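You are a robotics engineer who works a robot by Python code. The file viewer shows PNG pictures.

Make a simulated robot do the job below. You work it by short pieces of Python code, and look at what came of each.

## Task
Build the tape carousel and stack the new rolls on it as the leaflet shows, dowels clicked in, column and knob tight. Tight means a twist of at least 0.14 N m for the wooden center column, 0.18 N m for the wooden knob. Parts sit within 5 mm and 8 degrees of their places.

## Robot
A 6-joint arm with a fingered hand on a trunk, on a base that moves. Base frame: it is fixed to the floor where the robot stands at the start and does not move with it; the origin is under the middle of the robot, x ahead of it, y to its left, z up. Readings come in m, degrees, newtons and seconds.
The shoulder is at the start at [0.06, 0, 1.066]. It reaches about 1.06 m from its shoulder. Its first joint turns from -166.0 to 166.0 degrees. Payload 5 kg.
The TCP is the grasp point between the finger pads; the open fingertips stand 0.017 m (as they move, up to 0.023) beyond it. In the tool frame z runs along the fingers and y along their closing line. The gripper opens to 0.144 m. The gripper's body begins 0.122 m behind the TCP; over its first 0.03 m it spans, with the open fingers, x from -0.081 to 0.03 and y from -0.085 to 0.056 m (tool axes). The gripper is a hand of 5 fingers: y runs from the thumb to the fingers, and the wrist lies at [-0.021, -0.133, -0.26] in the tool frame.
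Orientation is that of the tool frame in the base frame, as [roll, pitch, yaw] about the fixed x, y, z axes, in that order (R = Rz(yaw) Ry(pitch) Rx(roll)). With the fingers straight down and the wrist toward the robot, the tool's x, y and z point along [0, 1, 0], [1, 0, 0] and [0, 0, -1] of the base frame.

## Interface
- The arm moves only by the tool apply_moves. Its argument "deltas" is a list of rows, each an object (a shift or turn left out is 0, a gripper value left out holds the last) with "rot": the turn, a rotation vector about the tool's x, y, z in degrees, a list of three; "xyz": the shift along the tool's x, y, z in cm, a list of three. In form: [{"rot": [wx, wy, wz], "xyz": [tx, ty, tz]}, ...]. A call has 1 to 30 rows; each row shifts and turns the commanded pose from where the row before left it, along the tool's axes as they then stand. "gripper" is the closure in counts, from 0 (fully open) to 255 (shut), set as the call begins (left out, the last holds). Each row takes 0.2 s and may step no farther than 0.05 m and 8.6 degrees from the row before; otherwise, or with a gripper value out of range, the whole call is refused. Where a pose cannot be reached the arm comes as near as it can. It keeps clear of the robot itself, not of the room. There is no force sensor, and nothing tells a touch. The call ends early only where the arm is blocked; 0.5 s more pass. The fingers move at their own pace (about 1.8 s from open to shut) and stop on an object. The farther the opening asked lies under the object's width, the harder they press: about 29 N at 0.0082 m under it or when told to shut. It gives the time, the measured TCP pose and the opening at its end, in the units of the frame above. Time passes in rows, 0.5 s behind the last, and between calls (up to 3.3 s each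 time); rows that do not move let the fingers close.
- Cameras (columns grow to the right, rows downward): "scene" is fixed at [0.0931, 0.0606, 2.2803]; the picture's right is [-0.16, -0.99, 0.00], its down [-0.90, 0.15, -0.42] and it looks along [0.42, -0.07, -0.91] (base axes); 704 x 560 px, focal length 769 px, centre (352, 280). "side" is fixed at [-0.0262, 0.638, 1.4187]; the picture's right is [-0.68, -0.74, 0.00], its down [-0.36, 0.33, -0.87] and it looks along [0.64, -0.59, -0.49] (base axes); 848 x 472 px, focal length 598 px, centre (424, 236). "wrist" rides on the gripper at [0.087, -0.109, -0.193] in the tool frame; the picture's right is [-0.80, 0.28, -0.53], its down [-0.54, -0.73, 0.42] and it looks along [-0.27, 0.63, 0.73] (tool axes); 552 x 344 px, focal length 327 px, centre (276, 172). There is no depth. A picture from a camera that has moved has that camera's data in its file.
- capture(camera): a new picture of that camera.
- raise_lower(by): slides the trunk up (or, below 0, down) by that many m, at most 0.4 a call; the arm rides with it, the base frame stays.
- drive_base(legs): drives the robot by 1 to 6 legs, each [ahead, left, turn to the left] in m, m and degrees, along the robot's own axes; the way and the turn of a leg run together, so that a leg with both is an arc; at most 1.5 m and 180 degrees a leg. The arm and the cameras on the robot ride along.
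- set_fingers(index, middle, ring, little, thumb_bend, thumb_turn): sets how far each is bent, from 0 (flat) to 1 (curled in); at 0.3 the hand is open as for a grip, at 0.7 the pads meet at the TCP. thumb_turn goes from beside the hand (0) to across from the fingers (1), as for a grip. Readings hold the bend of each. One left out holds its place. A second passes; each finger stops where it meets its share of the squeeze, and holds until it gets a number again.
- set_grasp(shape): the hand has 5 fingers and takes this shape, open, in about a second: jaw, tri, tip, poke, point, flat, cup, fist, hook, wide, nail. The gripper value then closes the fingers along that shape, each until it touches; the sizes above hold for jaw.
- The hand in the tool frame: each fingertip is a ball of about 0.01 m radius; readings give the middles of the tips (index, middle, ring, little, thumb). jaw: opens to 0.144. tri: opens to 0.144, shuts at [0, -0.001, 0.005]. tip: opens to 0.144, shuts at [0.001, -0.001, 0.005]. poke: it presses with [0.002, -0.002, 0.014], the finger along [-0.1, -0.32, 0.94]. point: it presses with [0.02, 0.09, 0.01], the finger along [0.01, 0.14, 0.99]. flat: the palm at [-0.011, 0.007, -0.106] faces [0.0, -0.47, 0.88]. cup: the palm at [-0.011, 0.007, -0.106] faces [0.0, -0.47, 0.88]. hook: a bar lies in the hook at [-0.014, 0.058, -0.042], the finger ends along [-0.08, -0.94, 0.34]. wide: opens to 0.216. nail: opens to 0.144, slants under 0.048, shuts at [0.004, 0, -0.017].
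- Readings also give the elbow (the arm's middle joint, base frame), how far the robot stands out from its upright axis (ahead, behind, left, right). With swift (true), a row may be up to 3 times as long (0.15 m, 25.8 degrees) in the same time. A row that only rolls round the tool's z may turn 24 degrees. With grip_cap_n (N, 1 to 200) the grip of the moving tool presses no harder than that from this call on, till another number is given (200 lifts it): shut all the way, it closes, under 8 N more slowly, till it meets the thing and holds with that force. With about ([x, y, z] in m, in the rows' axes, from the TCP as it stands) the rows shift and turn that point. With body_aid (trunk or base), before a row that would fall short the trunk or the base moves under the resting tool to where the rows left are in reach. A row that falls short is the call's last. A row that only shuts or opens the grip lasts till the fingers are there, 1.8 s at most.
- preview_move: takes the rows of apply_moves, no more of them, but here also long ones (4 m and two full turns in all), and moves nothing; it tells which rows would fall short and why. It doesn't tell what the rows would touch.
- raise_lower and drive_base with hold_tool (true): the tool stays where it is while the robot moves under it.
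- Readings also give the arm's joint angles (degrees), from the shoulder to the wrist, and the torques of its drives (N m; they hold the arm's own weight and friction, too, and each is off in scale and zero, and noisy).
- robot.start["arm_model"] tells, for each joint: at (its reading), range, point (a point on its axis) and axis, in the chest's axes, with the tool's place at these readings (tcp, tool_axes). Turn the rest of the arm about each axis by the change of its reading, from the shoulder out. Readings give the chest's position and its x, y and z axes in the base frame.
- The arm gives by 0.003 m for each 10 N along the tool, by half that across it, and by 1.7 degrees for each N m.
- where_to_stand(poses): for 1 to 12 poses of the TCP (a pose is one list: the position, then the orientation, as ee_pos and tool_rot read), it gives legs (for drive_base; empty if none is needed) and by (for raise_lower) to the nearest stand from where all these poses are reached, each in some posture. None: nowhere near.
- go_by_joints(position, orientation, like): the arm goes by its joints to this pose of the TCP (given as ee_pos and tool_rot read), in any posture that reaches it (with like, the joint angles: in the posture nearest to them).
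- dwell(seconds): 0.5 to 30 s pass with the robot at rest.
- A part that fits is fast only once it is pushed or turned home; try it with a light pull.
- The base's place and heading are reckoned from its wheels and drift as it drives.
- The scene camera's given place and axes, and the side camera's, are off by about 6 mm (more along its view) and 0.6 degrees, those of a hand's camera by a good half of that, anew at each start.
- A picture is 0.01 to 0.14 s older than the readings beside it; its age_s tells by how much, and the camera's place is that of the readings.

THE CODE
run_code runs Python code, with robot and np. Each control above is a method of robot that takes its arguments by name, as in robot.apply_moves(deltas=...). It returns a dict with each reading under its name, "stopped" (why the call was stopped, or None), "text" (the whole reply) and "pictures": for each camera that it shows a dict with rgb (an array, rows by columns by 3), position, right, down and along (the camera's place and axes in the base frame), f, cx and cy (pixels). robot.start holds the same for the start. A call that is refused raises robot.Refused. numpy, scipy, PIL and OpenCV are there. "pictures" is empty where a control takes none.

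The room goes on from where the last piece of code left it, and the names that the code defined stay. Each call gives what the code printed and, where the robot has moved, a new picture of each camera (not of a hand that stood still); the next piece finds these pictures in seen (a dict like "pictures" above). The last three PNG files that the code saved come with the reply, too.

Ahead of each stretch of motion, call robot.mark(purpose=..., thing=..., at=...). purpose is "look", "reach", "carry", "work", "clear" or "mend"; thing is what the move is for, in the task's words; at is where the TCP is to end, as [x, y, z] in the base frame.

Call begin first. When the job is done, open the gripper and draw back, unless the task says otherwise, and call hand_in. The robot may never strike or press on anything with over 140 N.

Request:
begin()

```text
The code runs in /workdir/runs/start0.
time_s: 0.0
ee_pos: [0.4414, -0.253, 1.0788]
tool_rot: [-180.0, -0.1, 90.0]
finger_gap: 0.1436
shape: jaw
bend: [0.3, 0.3, 0.3, 0.3, 0.3, 0.97]
fingertips: [[0.009, 0.0811, 0.0052], [-0.0158, 0.0818, 0.0062], [-0.0396, 0.0832, 0.0002], [-0.061, 0.0802, -0.0257], [0.0001, -0.0833, 0.0031]]
joint angles: [47.8, -12.0, 0.0, 118.6, 18.1, 60.8, -80.6]
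joint torques: [1.59, -13.79, 1.31, -17.04, 2.0, -0.24, 0.31]
elbow: [0.0335, 0.0246, 1.4193]
trunk travel left (down, up): [-0.475, 0.115]
robot x, y, heading: [-0.0022, 0.0015, 0.2]
stands out: [0.549, 0.319, 0.319, 0.341]
chest position: [0.0003, 0.0005, 1.0661]
chest axes: [[1.0, 0.0, -0.0003], [0.0, 1.0, 0.0001], [0.0003, -0.0001, 1.0]]
at 0 s; pictures: scene, wrist, side
```

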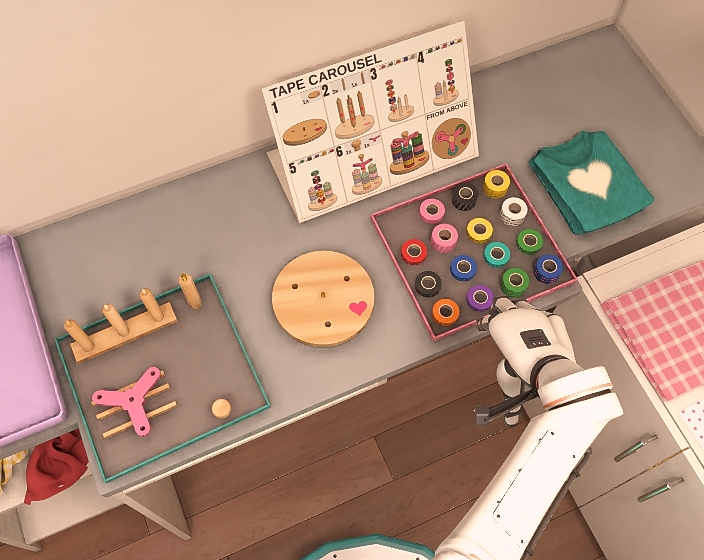

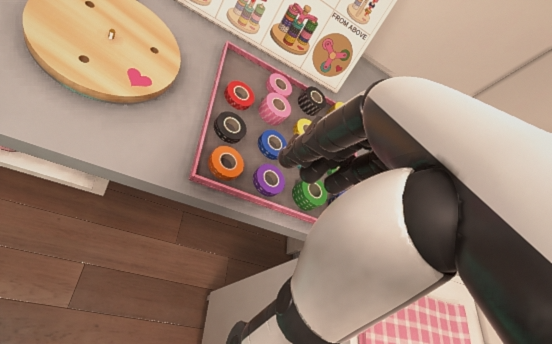

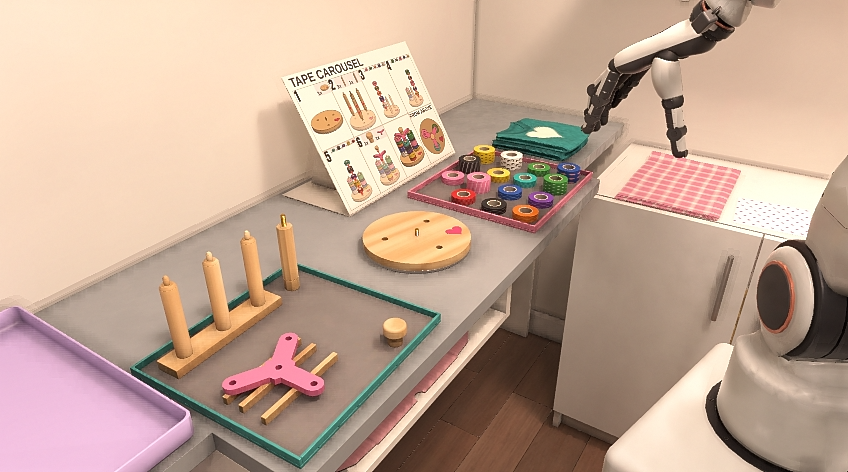

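```python
from PIL import Image
import cv2, json
print(robot.start.keys())
print(robot.start['arm_model'])
P=robot.start['pictures']
for k,v in P.items():
    print(k,{a:(b if a!='rgb' else b.shape) for a,b in v.items()})
    Image.fromarray(v['rgb']).save(f'start_{k}.png')
def crop(img,box,s,name):
    im=Image.fromarray(img).crop(box); im=im.resize((int(im.width*s),int(im.height*s)),Image.LANCZOS); im.save(name); return name
crop(P['scene']['rgb'],(255,10,490,230),5,'a.png')
crop(P['side']['rgb'],(275,30,465,220),6,'b.png')
```

```text
dict_keys(['stopped', 'text', 'time_s', 'ee_pos', 'tool_rot', 'finger_gap', 'shape', 'bend', 'fingertips', 'joint angles', 'joint torques', 'elbow', 'trunk travel left (down, up)', 'robot x, y, heading', 'stands out', 'chest position', 'chest axes', 'pictures', 'arm_model'])
{'at': [47.83, -11.99, 0.0, 118.61, 18.07, 60.81, -80.62], 'range': [[-164.0, 164.0], [-84.0, 118.0], [0.0, 0.0], [2.0, 147.0], [-164.0, 164.0], [-164.0, 164.0], [-172.0, 172.0]], 'point': [[0.0598, 0.0001, -0.1714], [0.0597, 0.0002, 0.0003], [0.0449, 0.0165, 0.1041], [0.036, 0.0263, 0.3544], [0.128, -0.0753, 0.3544], [0.3075, -0.2734, 0.2746], [0.3496, -0.2735, 0.2187]], 'axis': [[0.0003, -0.0001, -1.0], [0.7412, 0.6713, 0.0001], [0.0, 0.0, 0.0], [0.7412, 0.6713, 0.0001], [0.6433, -0.7102, -0.2859], [0.9834, 0.1405, 0.1145], [0.6017, -0.0007, -0.7988]], 'slides': [False, False, False, False, False, False, False], 'tcp': [0.4407, -0.2523, 0.0144], 'tool_axes': [[0.0007, 1.0, -0.0004], [1.0, -0.0007, -0.0002], [-0.0002, -0.0004, -1.0]]}
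scene {'position': array([0.0931, 0.0606, 2.2803]), 'right': array([-0.1601, -0.9871,  0.    ]), 'down': array([-0.895 ,  0.1451, -0.4219]), 'along': array([ 0.4164, -0.0675, -0.9067]), 'f': 769.3, 'cx': 352.0, 'cy': 280.0, 'age_s': 0.092, 'rgb': (560, 704, 3)}
wrist {'position': array([ 0.3313, -0.1641,  1.2716]), 'right': array([ 0.2845, -0.7961,  0.534 ]), 'down': array([-0.7265, -0.5424, -0.4217]), 'along': array([ 0.6254, -0.268 , -0.7329]), 'f': 327.1, 'cx': 276.0, 'cy': 172.0, 'age_s': 0.069, 'rgb': (344, 552, 3)}
side {'position': array([-0.0262,  0.638 ,  1.4187]), 'right': array([-0.6767, -0.7362,  0.    ]), 'down': array([-0.3583,  0.3293, -0.8736]), 'along': array([ 0.6432, -0.5912, -0.4866]), 'f': 598.0, 'cx': 424.0, 'cy': 236.0, 'age_s': 0.088, 'rgb': (472, 848, 3)}
at 0 s; pictures: start_side.png, a.png, b.png
```

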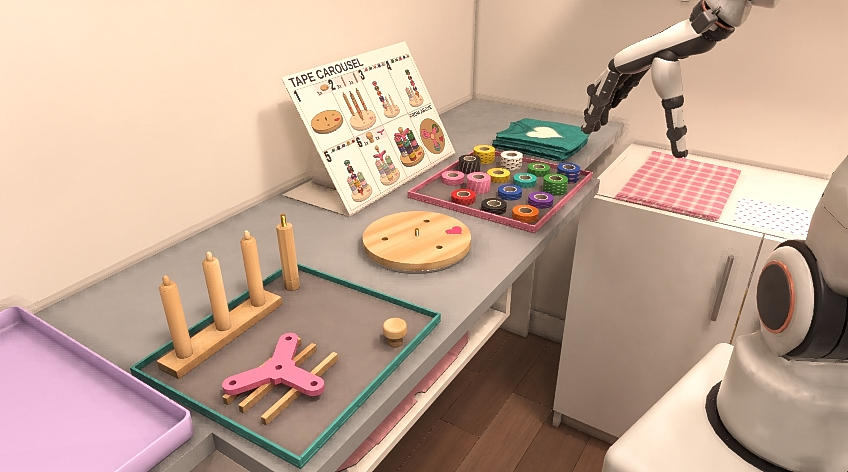

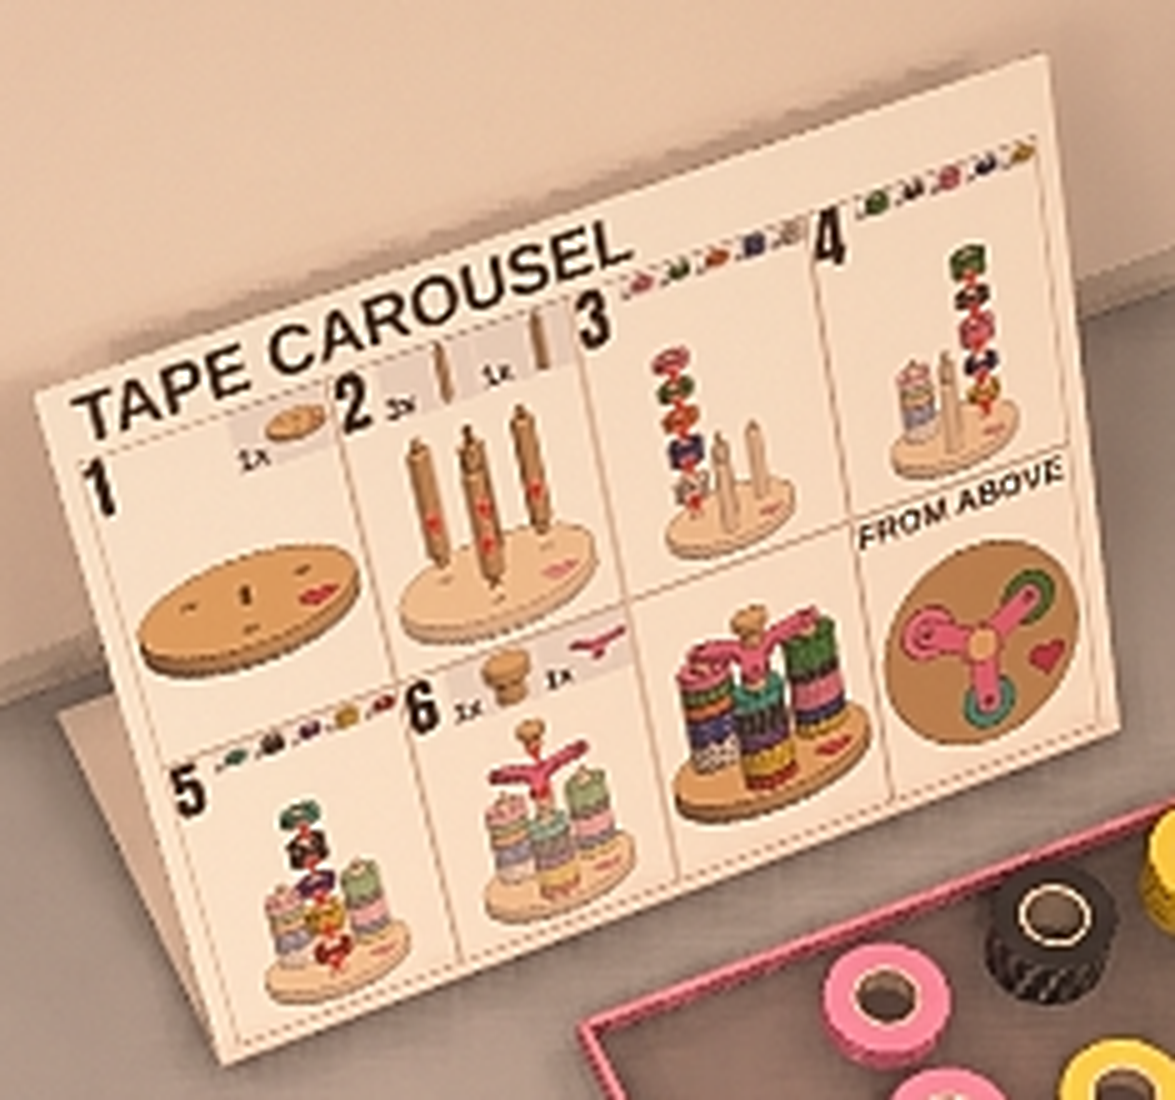

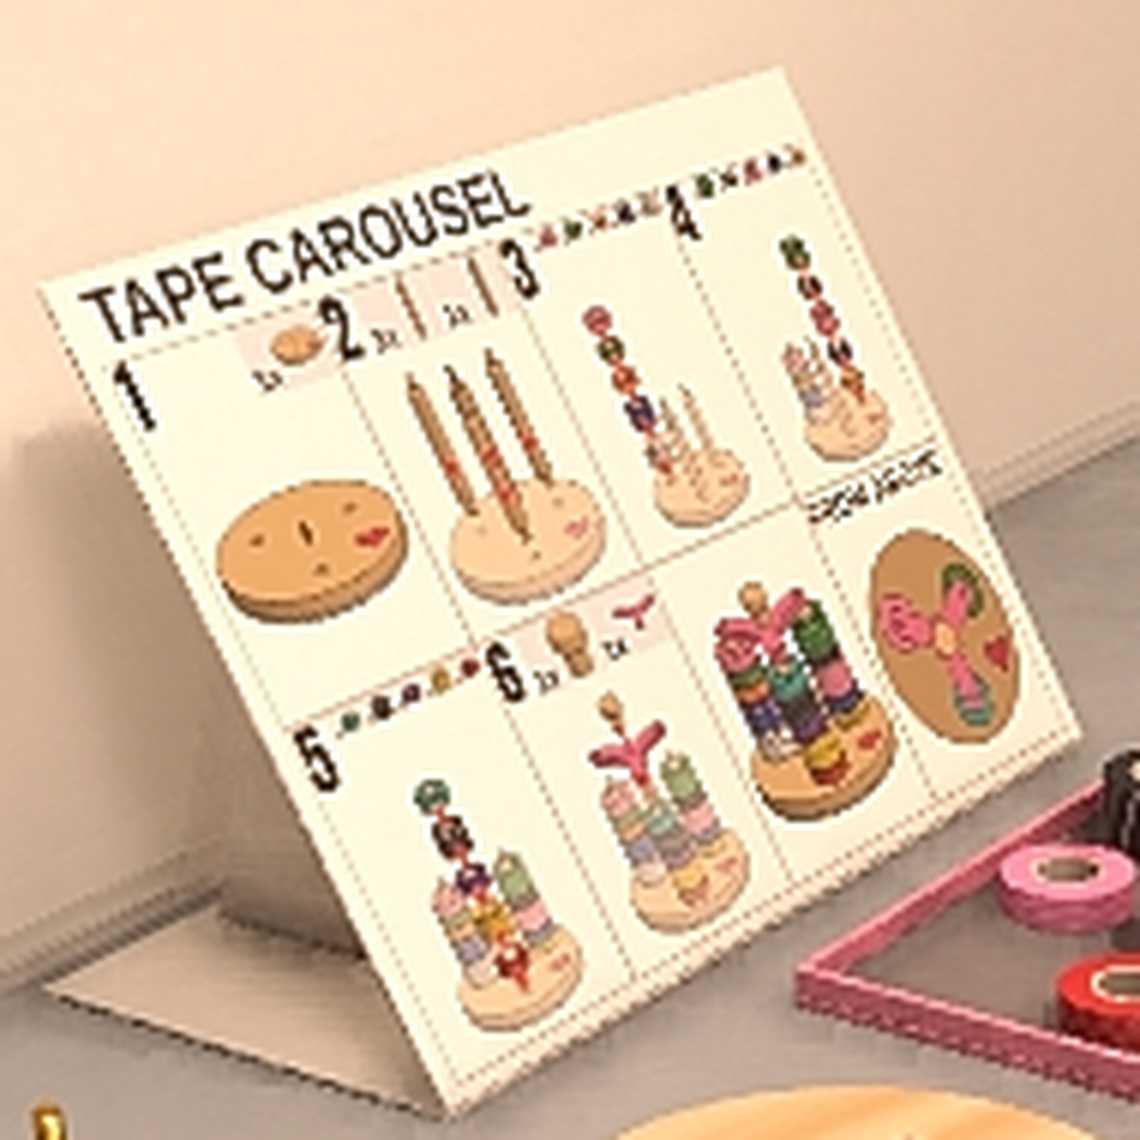

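```python
def avg(cam,n=8):
    ims=[];last=None
    for i in range(n):
        r=robot.capture(camera=cam); last=r['pictures'][cam]; ims.append(last['rgb'].astype(float))
    d=dict(last); d['rgb']=np.clip(np.mean(ims,0),0,255).astype(np.uint8); d['all']=ims
    return d
S0=avg('scene');D0=avg('side');W0=avg('wrist')
print(np.std(S0['all'],0).mean(),np.std(D0['all'],0).mean(),np.std(W0['all'],0).mean())
crop(S0['rgb'],(360,150,590,350),5,'a.png')
crop(D0['rgb'],(400,130,600,240),7,'b.png')
crop(W0['rgb'],(170,0,400,230),5,'c.png')
```

```text
0.6824236884016119 0.6891016172177135 9.214972610517522
at 0 s; pictures: a.png, b.png, c.png
```

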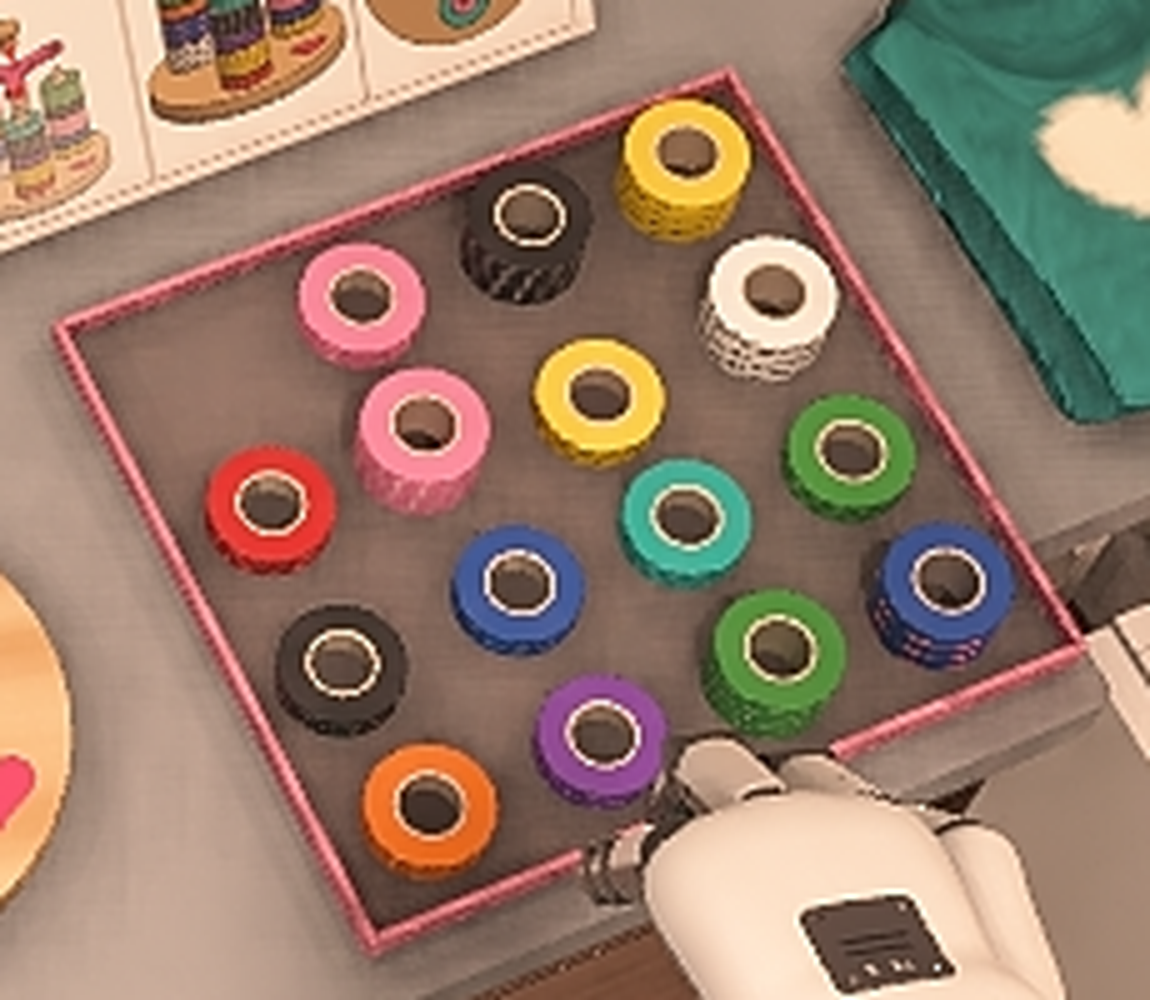

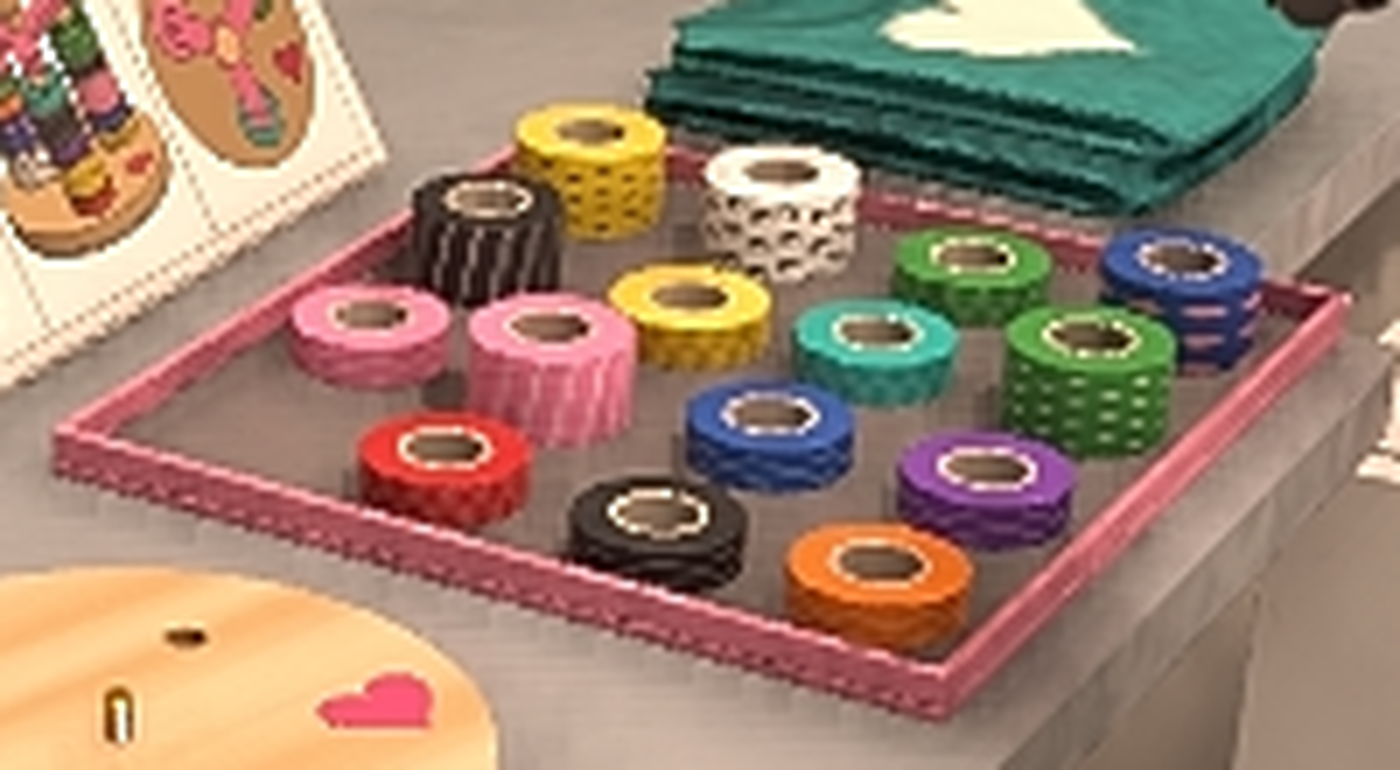

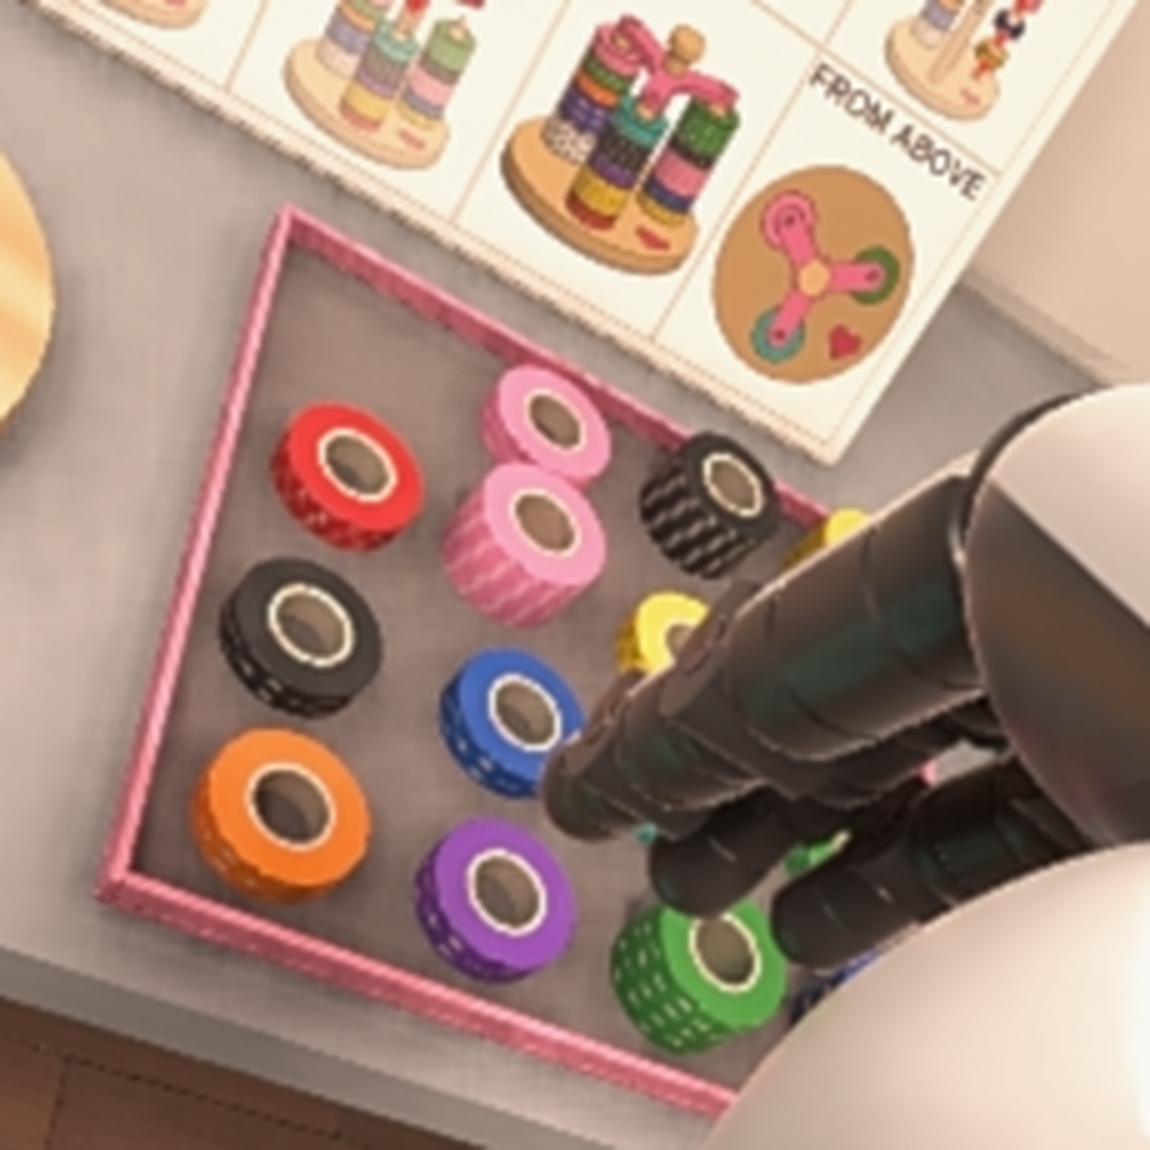

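```python
crop(S0['rgb'],(45,255,285,490),5,'a.png')
crop(D0['rgb'],(120,200,450,472),4,'b.png')
crop(D0['rgb'],(350,195,490,290),8,'c.png')
```

```text
at 0 s; pictures: a.png, b.png, c.png
```

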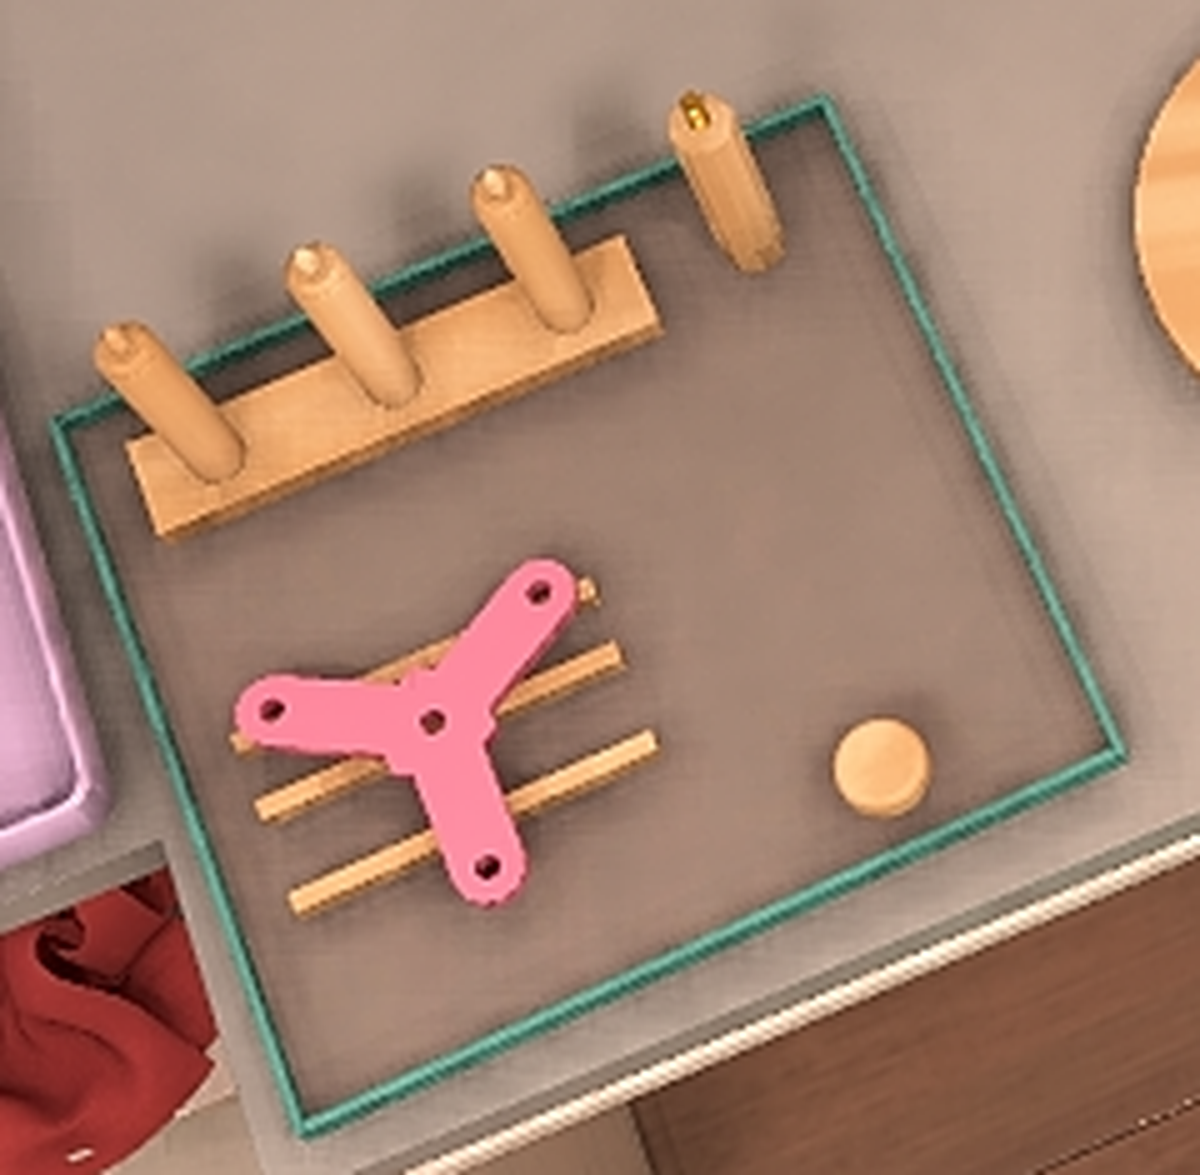

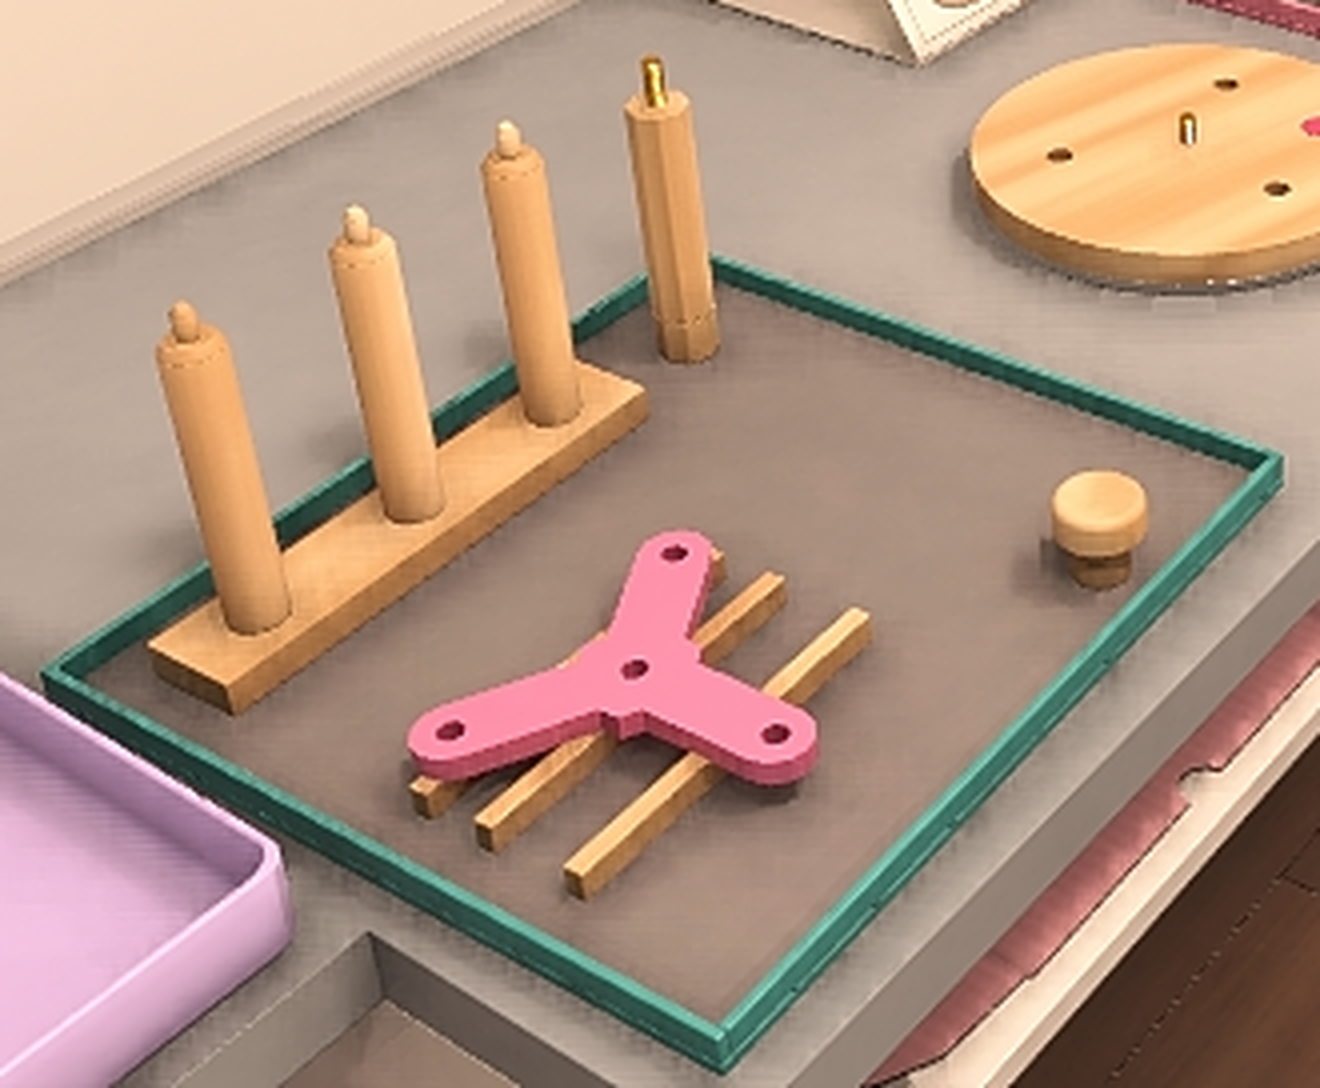

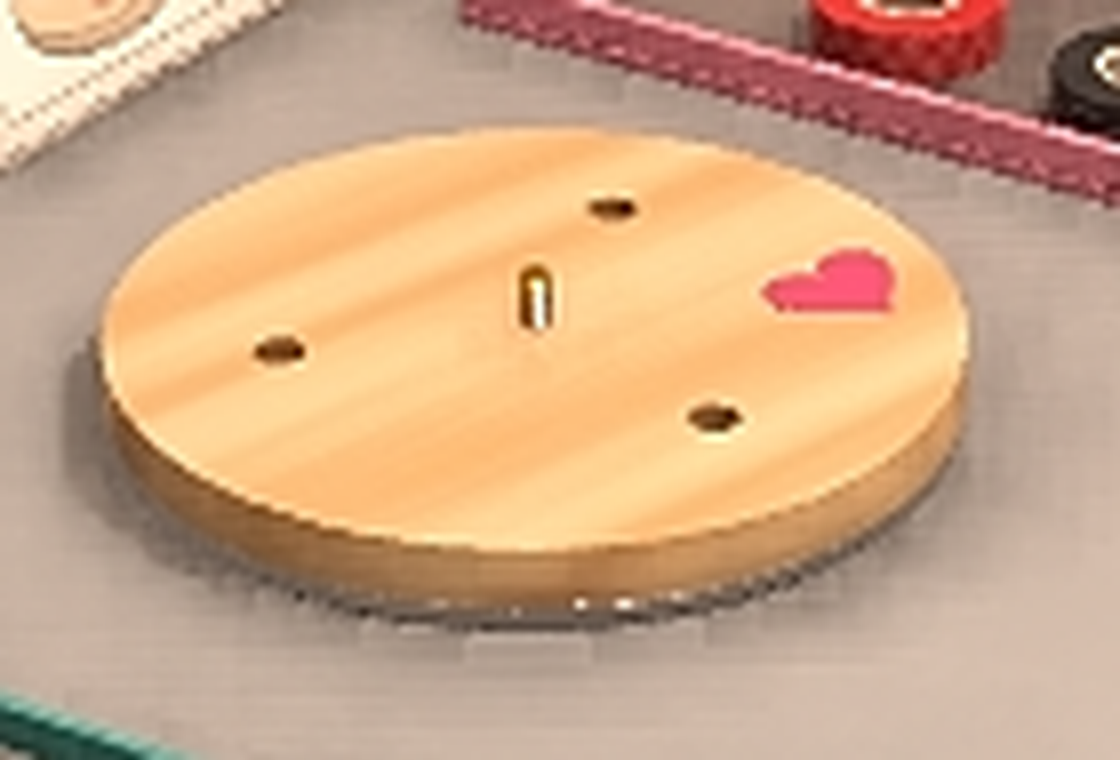

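```python
from scipy.spatial.transform import Rotation as Rot
from scipy.optimize import least_squares
def ray(c,u,v):
    d=np.array(c['right'])*(u-c['cx'])/c['f']+np.array(c['down'])*(v-c['cy'])/c['f']+np.array(c['along']); return np.array(c['position']),d/np.linalg.norm(d)
def proj(c,p):
    q=np.atleast_2d(p)-np.array(c['position']); z=q@np.array(c['along'])
    o=np.stack([c['cx']+c['f']*(q@np.array(c['right']))/z,c['cy']+c['f']*(q@np.array(c['down']))/z],-1)
    return o[0] if np.ndim(p)==1 else o
def tri(obs):
    A=np.zeros((3,3));b=np.zeros(3)
    for c,(u,v) in obs:
        o,d=ray(c,u,v);M=np.eye(3)-np.outer(d,d);A+=M;b+=M@o
    p=np.linalg.solve(A,b);return p,[np.round(proj(c,p)-np.array(uv),1) for c,uv in obs]
def onz(c,u,v,z):
    o,d=ray(c,u,v);return o+d*(z-o[2])/d[2]
# pixel coordinates: continuous, with 0 at the picture's edge
def sc(x,y):return (45+x/5,255+y/5)
def sd(x,y):return (120+x/4,200+y/4)
F={'d1top':(sc(118,341),sd(181,309)),'d2top':(sc(308,260),sd(355,213)),'d3top':(sc(494,183),sd(506,128)),'coltop':(sc(692,101),sd(652,63)),
'sp_c':(sc(432,721),sd(635,668)),'sp1':(sc(272,710),sd(450,731)),'sp2':(sc(539,593),sd(674,552)),'sp3':(sc(487,866),sd(775,734)),'knob':(sc(881,764),sd(1099,499)),
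'trayA':(sc(57,422),sd(48,672)),'trayB':(sc(826,100),sd(716,258)),'trayC':(sc(1122,750),sd(1279,458)),'trayD':(sc(304,1132),sd(724,1040))}
for k,(a,b) in F.items():
    p,e=tri([(S0,a),(D0,b)]);print(k,np.round(p,4),e)
crop(S0['rgb'],(265,240,385,360),9,'a.png')
crop(W0['rgb'],(10,0,200,120),6,'b.png')
```

```text
d1top [0.6609 0.4616 1.0167] [array([7.1, 4. ]), array([-11.4,  -3.4])]
d2top [0.6811 0.3951 1.0161] [array([6.8, 4.3]), array([-10.5,  -3.5])]
d3top [0.7005 0.3291 1.0161] [array([6.4, 4.4]), array([-9.4, -3.3])]
coltop [0.7243 0.2577 1.0086] [array([6.5, 4.9]), array([-9.2, -3.4])]
sp_c [0.54   0.3869 0.9058] [array([5.9, 4.8]), array([-10.3,  -3.5])]
sp1 [0.5541 0.4441 0.9052] [array([6.3, 4.6]), array([-11.1,  -3.4])]
sp2 [0.5834 0.3461 0.9046] [array([5.7, 4.7]), array([-9.5, -3.3])]
sp3 [0.4827 0.3706 0.9066] [array([5.3, 4.8]), array([-9.8, -3.5])]
knob [0.4957 0.2276 0.9147] [array([4.3, 4.6]), array([-7.8, -2.9])]
trayA [0.6872 0.5243 0.8901] [array([7.6, 4.2]), array([-12.7,  -3.2])]
trayB [0.7718 0.2207 0.8871] [array([8.1, 6.8]), array([-11.7,  -4.4])]
trayC [0.4937 0.1428 0.8906] [array([3.9, 4.7]), array([-7.2, -2.8])]
trayD [0.4006 0.4413 0.8979] [array([5. , 4.7]), array([-10.7,  -3.7])]
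at 0 s; pictures: a.png, b.png
```

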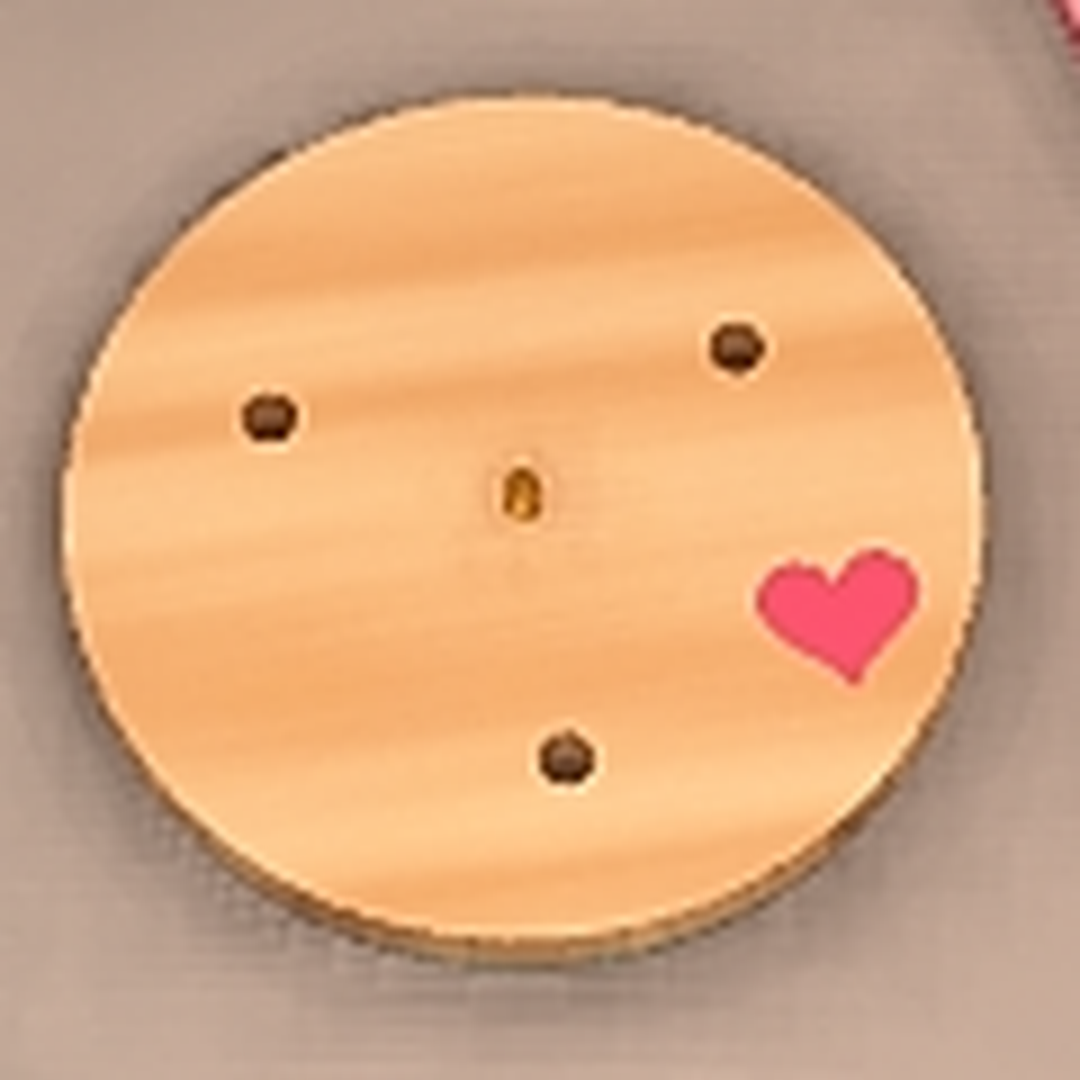

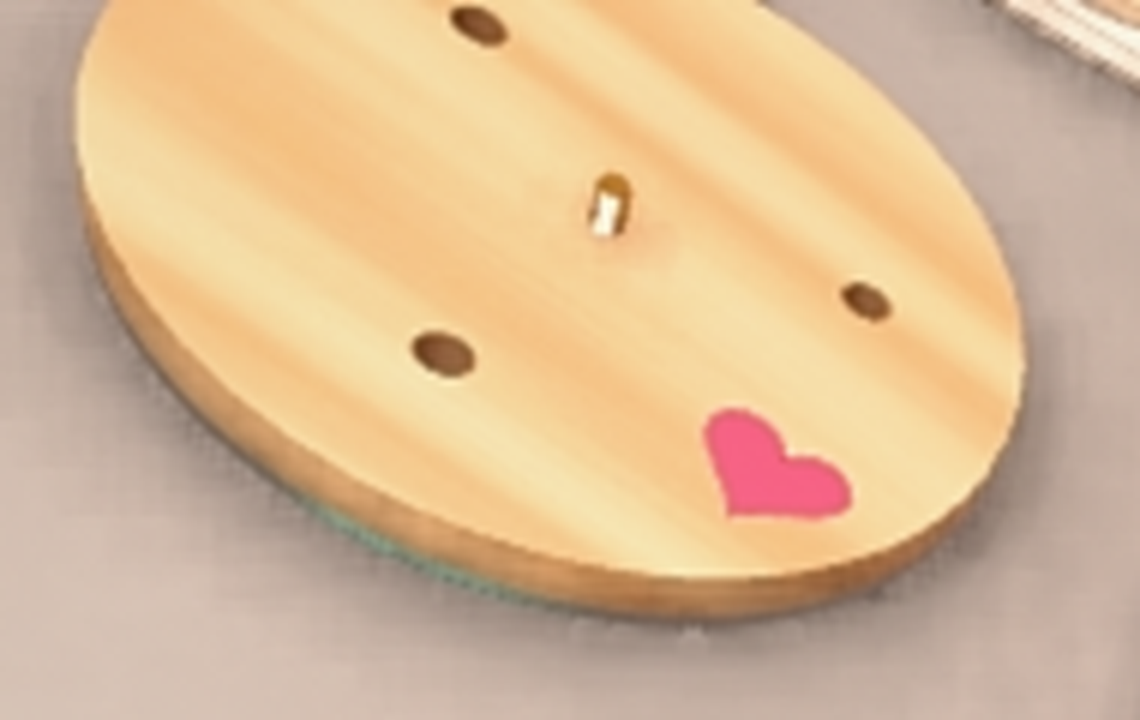

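```python
from scipy import ndimage as ndi
def sample(img,pts):
    pts=np.asarray(pts)
    if img.ndim==2: return ndi.map_coordinates(img.astype(float),[pts[...,1]-0.5,pts[...,0]-0.5],order=1,mode='nearest')
    return np.stack([ndi.map_coordinates(img[...,k].astype(float),[pts[...,1]-0.5,pts[...,0]-0.5],order=1,mode='nearest') for k in range(3)],-1)
def blob(c,uv,r,ch=1,sign=-1):
    # centroid of a dark blob
    img=c['rgb'][...,ch].astype(float); u,v=uv
    for it in range(3):
        yy,xx=np.mgrid[0:img.shape[0],0:img.shape[1]]; d=np.hypot(xx+.5-u,yy+.5-v)
        bg=np.median(img[(d>r)&(d<r+2)]); m=d<=r
        w=np.clip(sign*(img[m]-bg),0,None); w=np.clip(w/ (0.7*w.max()),0,1); w[w<0.15]=0
        u=(w*(xx[m]+.5)).sum()/w.sum(); v=(w*(yy[m]+.5)).sum()/w.sum()
    return (u,v)
def circ(p,r,n=48):
    a=np.linspace(0,2*np.pi,n,endpoint=False); return np.array(p)+r*np.stack([np.cos(a),np.sin(a),0*a],-1)
def overlay(c,box,s,name,pts=(),curves=(),uvs=()):
    im=Image.fromarray(c['rgb']).crop(box); im=np.array(im.resize((int(im.width*s),int(im.height*s)),Image.BICUBIC))
    f=lambda q:(np.asarray(q)-np.array(box[:2]))*s
    for p in pts:
        q=f(proj(c,np.array(p))); cv2.drawMarker(im,(int(q[0]),int(q[1])),(0,255,255),cv2.MARKER_CROSS,12,1)
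    for q in uvs:
        q=f(q); cv2.drawMarker(im,(int(q[0]),int(q[1])),(0,255,0),cv2.MARKER_CROSS,12,1)
    for cu in curves:
        q=f(proj(c,np.array(cu))); cv2.polylines(im,[np.round(q*16).astype(np.int32)],True,(0,255,255),1,cv2.LINE_AA,4)
    Image.fromarray(im).save(name)
OBS={}  # name -> list of (view, uv)
for k,(a,b) in F.items():
    if k.startswith('sp'): a=blob(S0,a,4,0); b=blob(D0,b,5.5,0)
    if k!='trayB': OBS[k]=[('S',a),('D',b)]
H={'hL':((265+269/9,240+417/9),(350+280/8,195+350/8),(10+478/6,25/6)),'hR':((265+737/9,240+347/9),(350+612/8,195+208/8),(10+866/6,301/6)),'hF':((265+567/9,240+758/9),(350+714/8,195+417/8),(10+444/6,354/6))}
for k,(a,b,c) in H.items():
    OBS[k]=[('S',blob(S0,a,5)),('D',blob(D0,b,5.5)),('W0',blob(W0,c,7) if k!='hL' else c)]; print(k,OBS[k])
OBS['heart_tip']=[('S',(265+857/9,240+688/9)),('D',(350+894/8,195+311/8)),('W0',(10+727/6,518/6))]
s1=lambda x,y:(360+x/5,150+y/5); d1=lambda x,y:(400+x/7,130+y/7); w1=lambda x,y:(170+x/5,y/5)
RO={'yellowW':(s1(687,152),d1(591,130),None),'blackW':(s1(529,214),d1(487,198),w1(733,486)),'pinkN':(s1(361,296),d1(371,314),w1(554,419)),
'white':(s1(774,290),d1(781,171),None),'yellowN':(s1(599,393),d1(689,295),None),'pinkW':(s1(424,423),d1(551,326),w1(545,523)),'red':(s1(270,502),d1(444,448),w1(357,465)),
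'greenN':(s1(850,449),d1(972,257),None),'teal':(s1(687,515),d1(875,331),None),'blueN':(s1(519,582),d1(769,414),w1(524,711)),'blackN':(s1(342,662),d1(658,512),w1(311,625)),
'blueW':(s1(947,579),d1(1182,259),None),'greenW':(s1(780,647),d1(1090,337),w1(724,951)),'purple':(s1(603,734),d1(986,466),w1(507,889)),'orange':(s1(430,802),d1(879,563),w1(292,804))}
for k,(a,b,c) in RO.items():
    OBS[k]=[('S',a),('D',b)]+([('W0',c)] if c else [])
OBS['ptA']=[('S',s1(58,326)),('D',d1(57,432)),('W0',w1(288,210))]
OBS['ptD']=[('S',s1(374,943)),('D',d1(938,677)),('W0',w1(114,878))]
OBS['ptC']=[('S',s1(1083,648)),('D',d1(1347,294))]
OBS['lfTL']=[('S',(255+33/5,10+394/5)),('D',(275+37/6,30+285/6))]
OBS['lfTR']=[('S',(255+1046/5,10+52/5)),('D',(275+781/6,30+66/6))]
OBS['lfBL']=[('S',(255+225/5,10+1064/5)),('D',(275+452/6,30+1115/6))]
OBS['lfBR']=[('S',(255+1122/5,10+729/5)),('D',(275+1084/6,30+738/6)),('W0',w1(833,461))]
ft=np.array(robot.start['fingertips']);R0=Rot.from_euler('xyz',robot.start['tool_rot'],degrees=True).as_matrix();p0=np.array(robot.start['ee_pos'])
tips=p0+ft@R0.T
overlay(D0,(560,0,780,180),6,'a.png',pts=tips)
overlay(W0,(200,100,420,344),5,'b.png',pts=tips)
overlay(S0,(460,280,640,440),6,'c.png',pts=tips)
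```

```text
hL [('S', (np.float64(295.0054753608761), np.float64(286.4280736684918))), ('D', (np.float64(384.8768350896154), np.float64(238.8925965955147))), ('W0', (89.66666666666667, 4.166666666666667))]
hR [('S', (np.float64(346.872928677617), np.float64(278.72027629718264))), ('D', (np.float64(426.6244188891607), np.float64(221.22204551015415))), ('W0', (np.float64(154.35680066405786), np.float64(50.47092375192696)))]
hF [('S', (np.float64(327.96997755331086), np.float64(324.3197250280584))), ('D', (np.float64(439.24676878889414), np.float64(247.24437529918617))), ('W0', (np.float64(83.99286962922072), np.float64(59.02553132762904)))]
at 0 s; pictures: a.png, b.png, c.png
```

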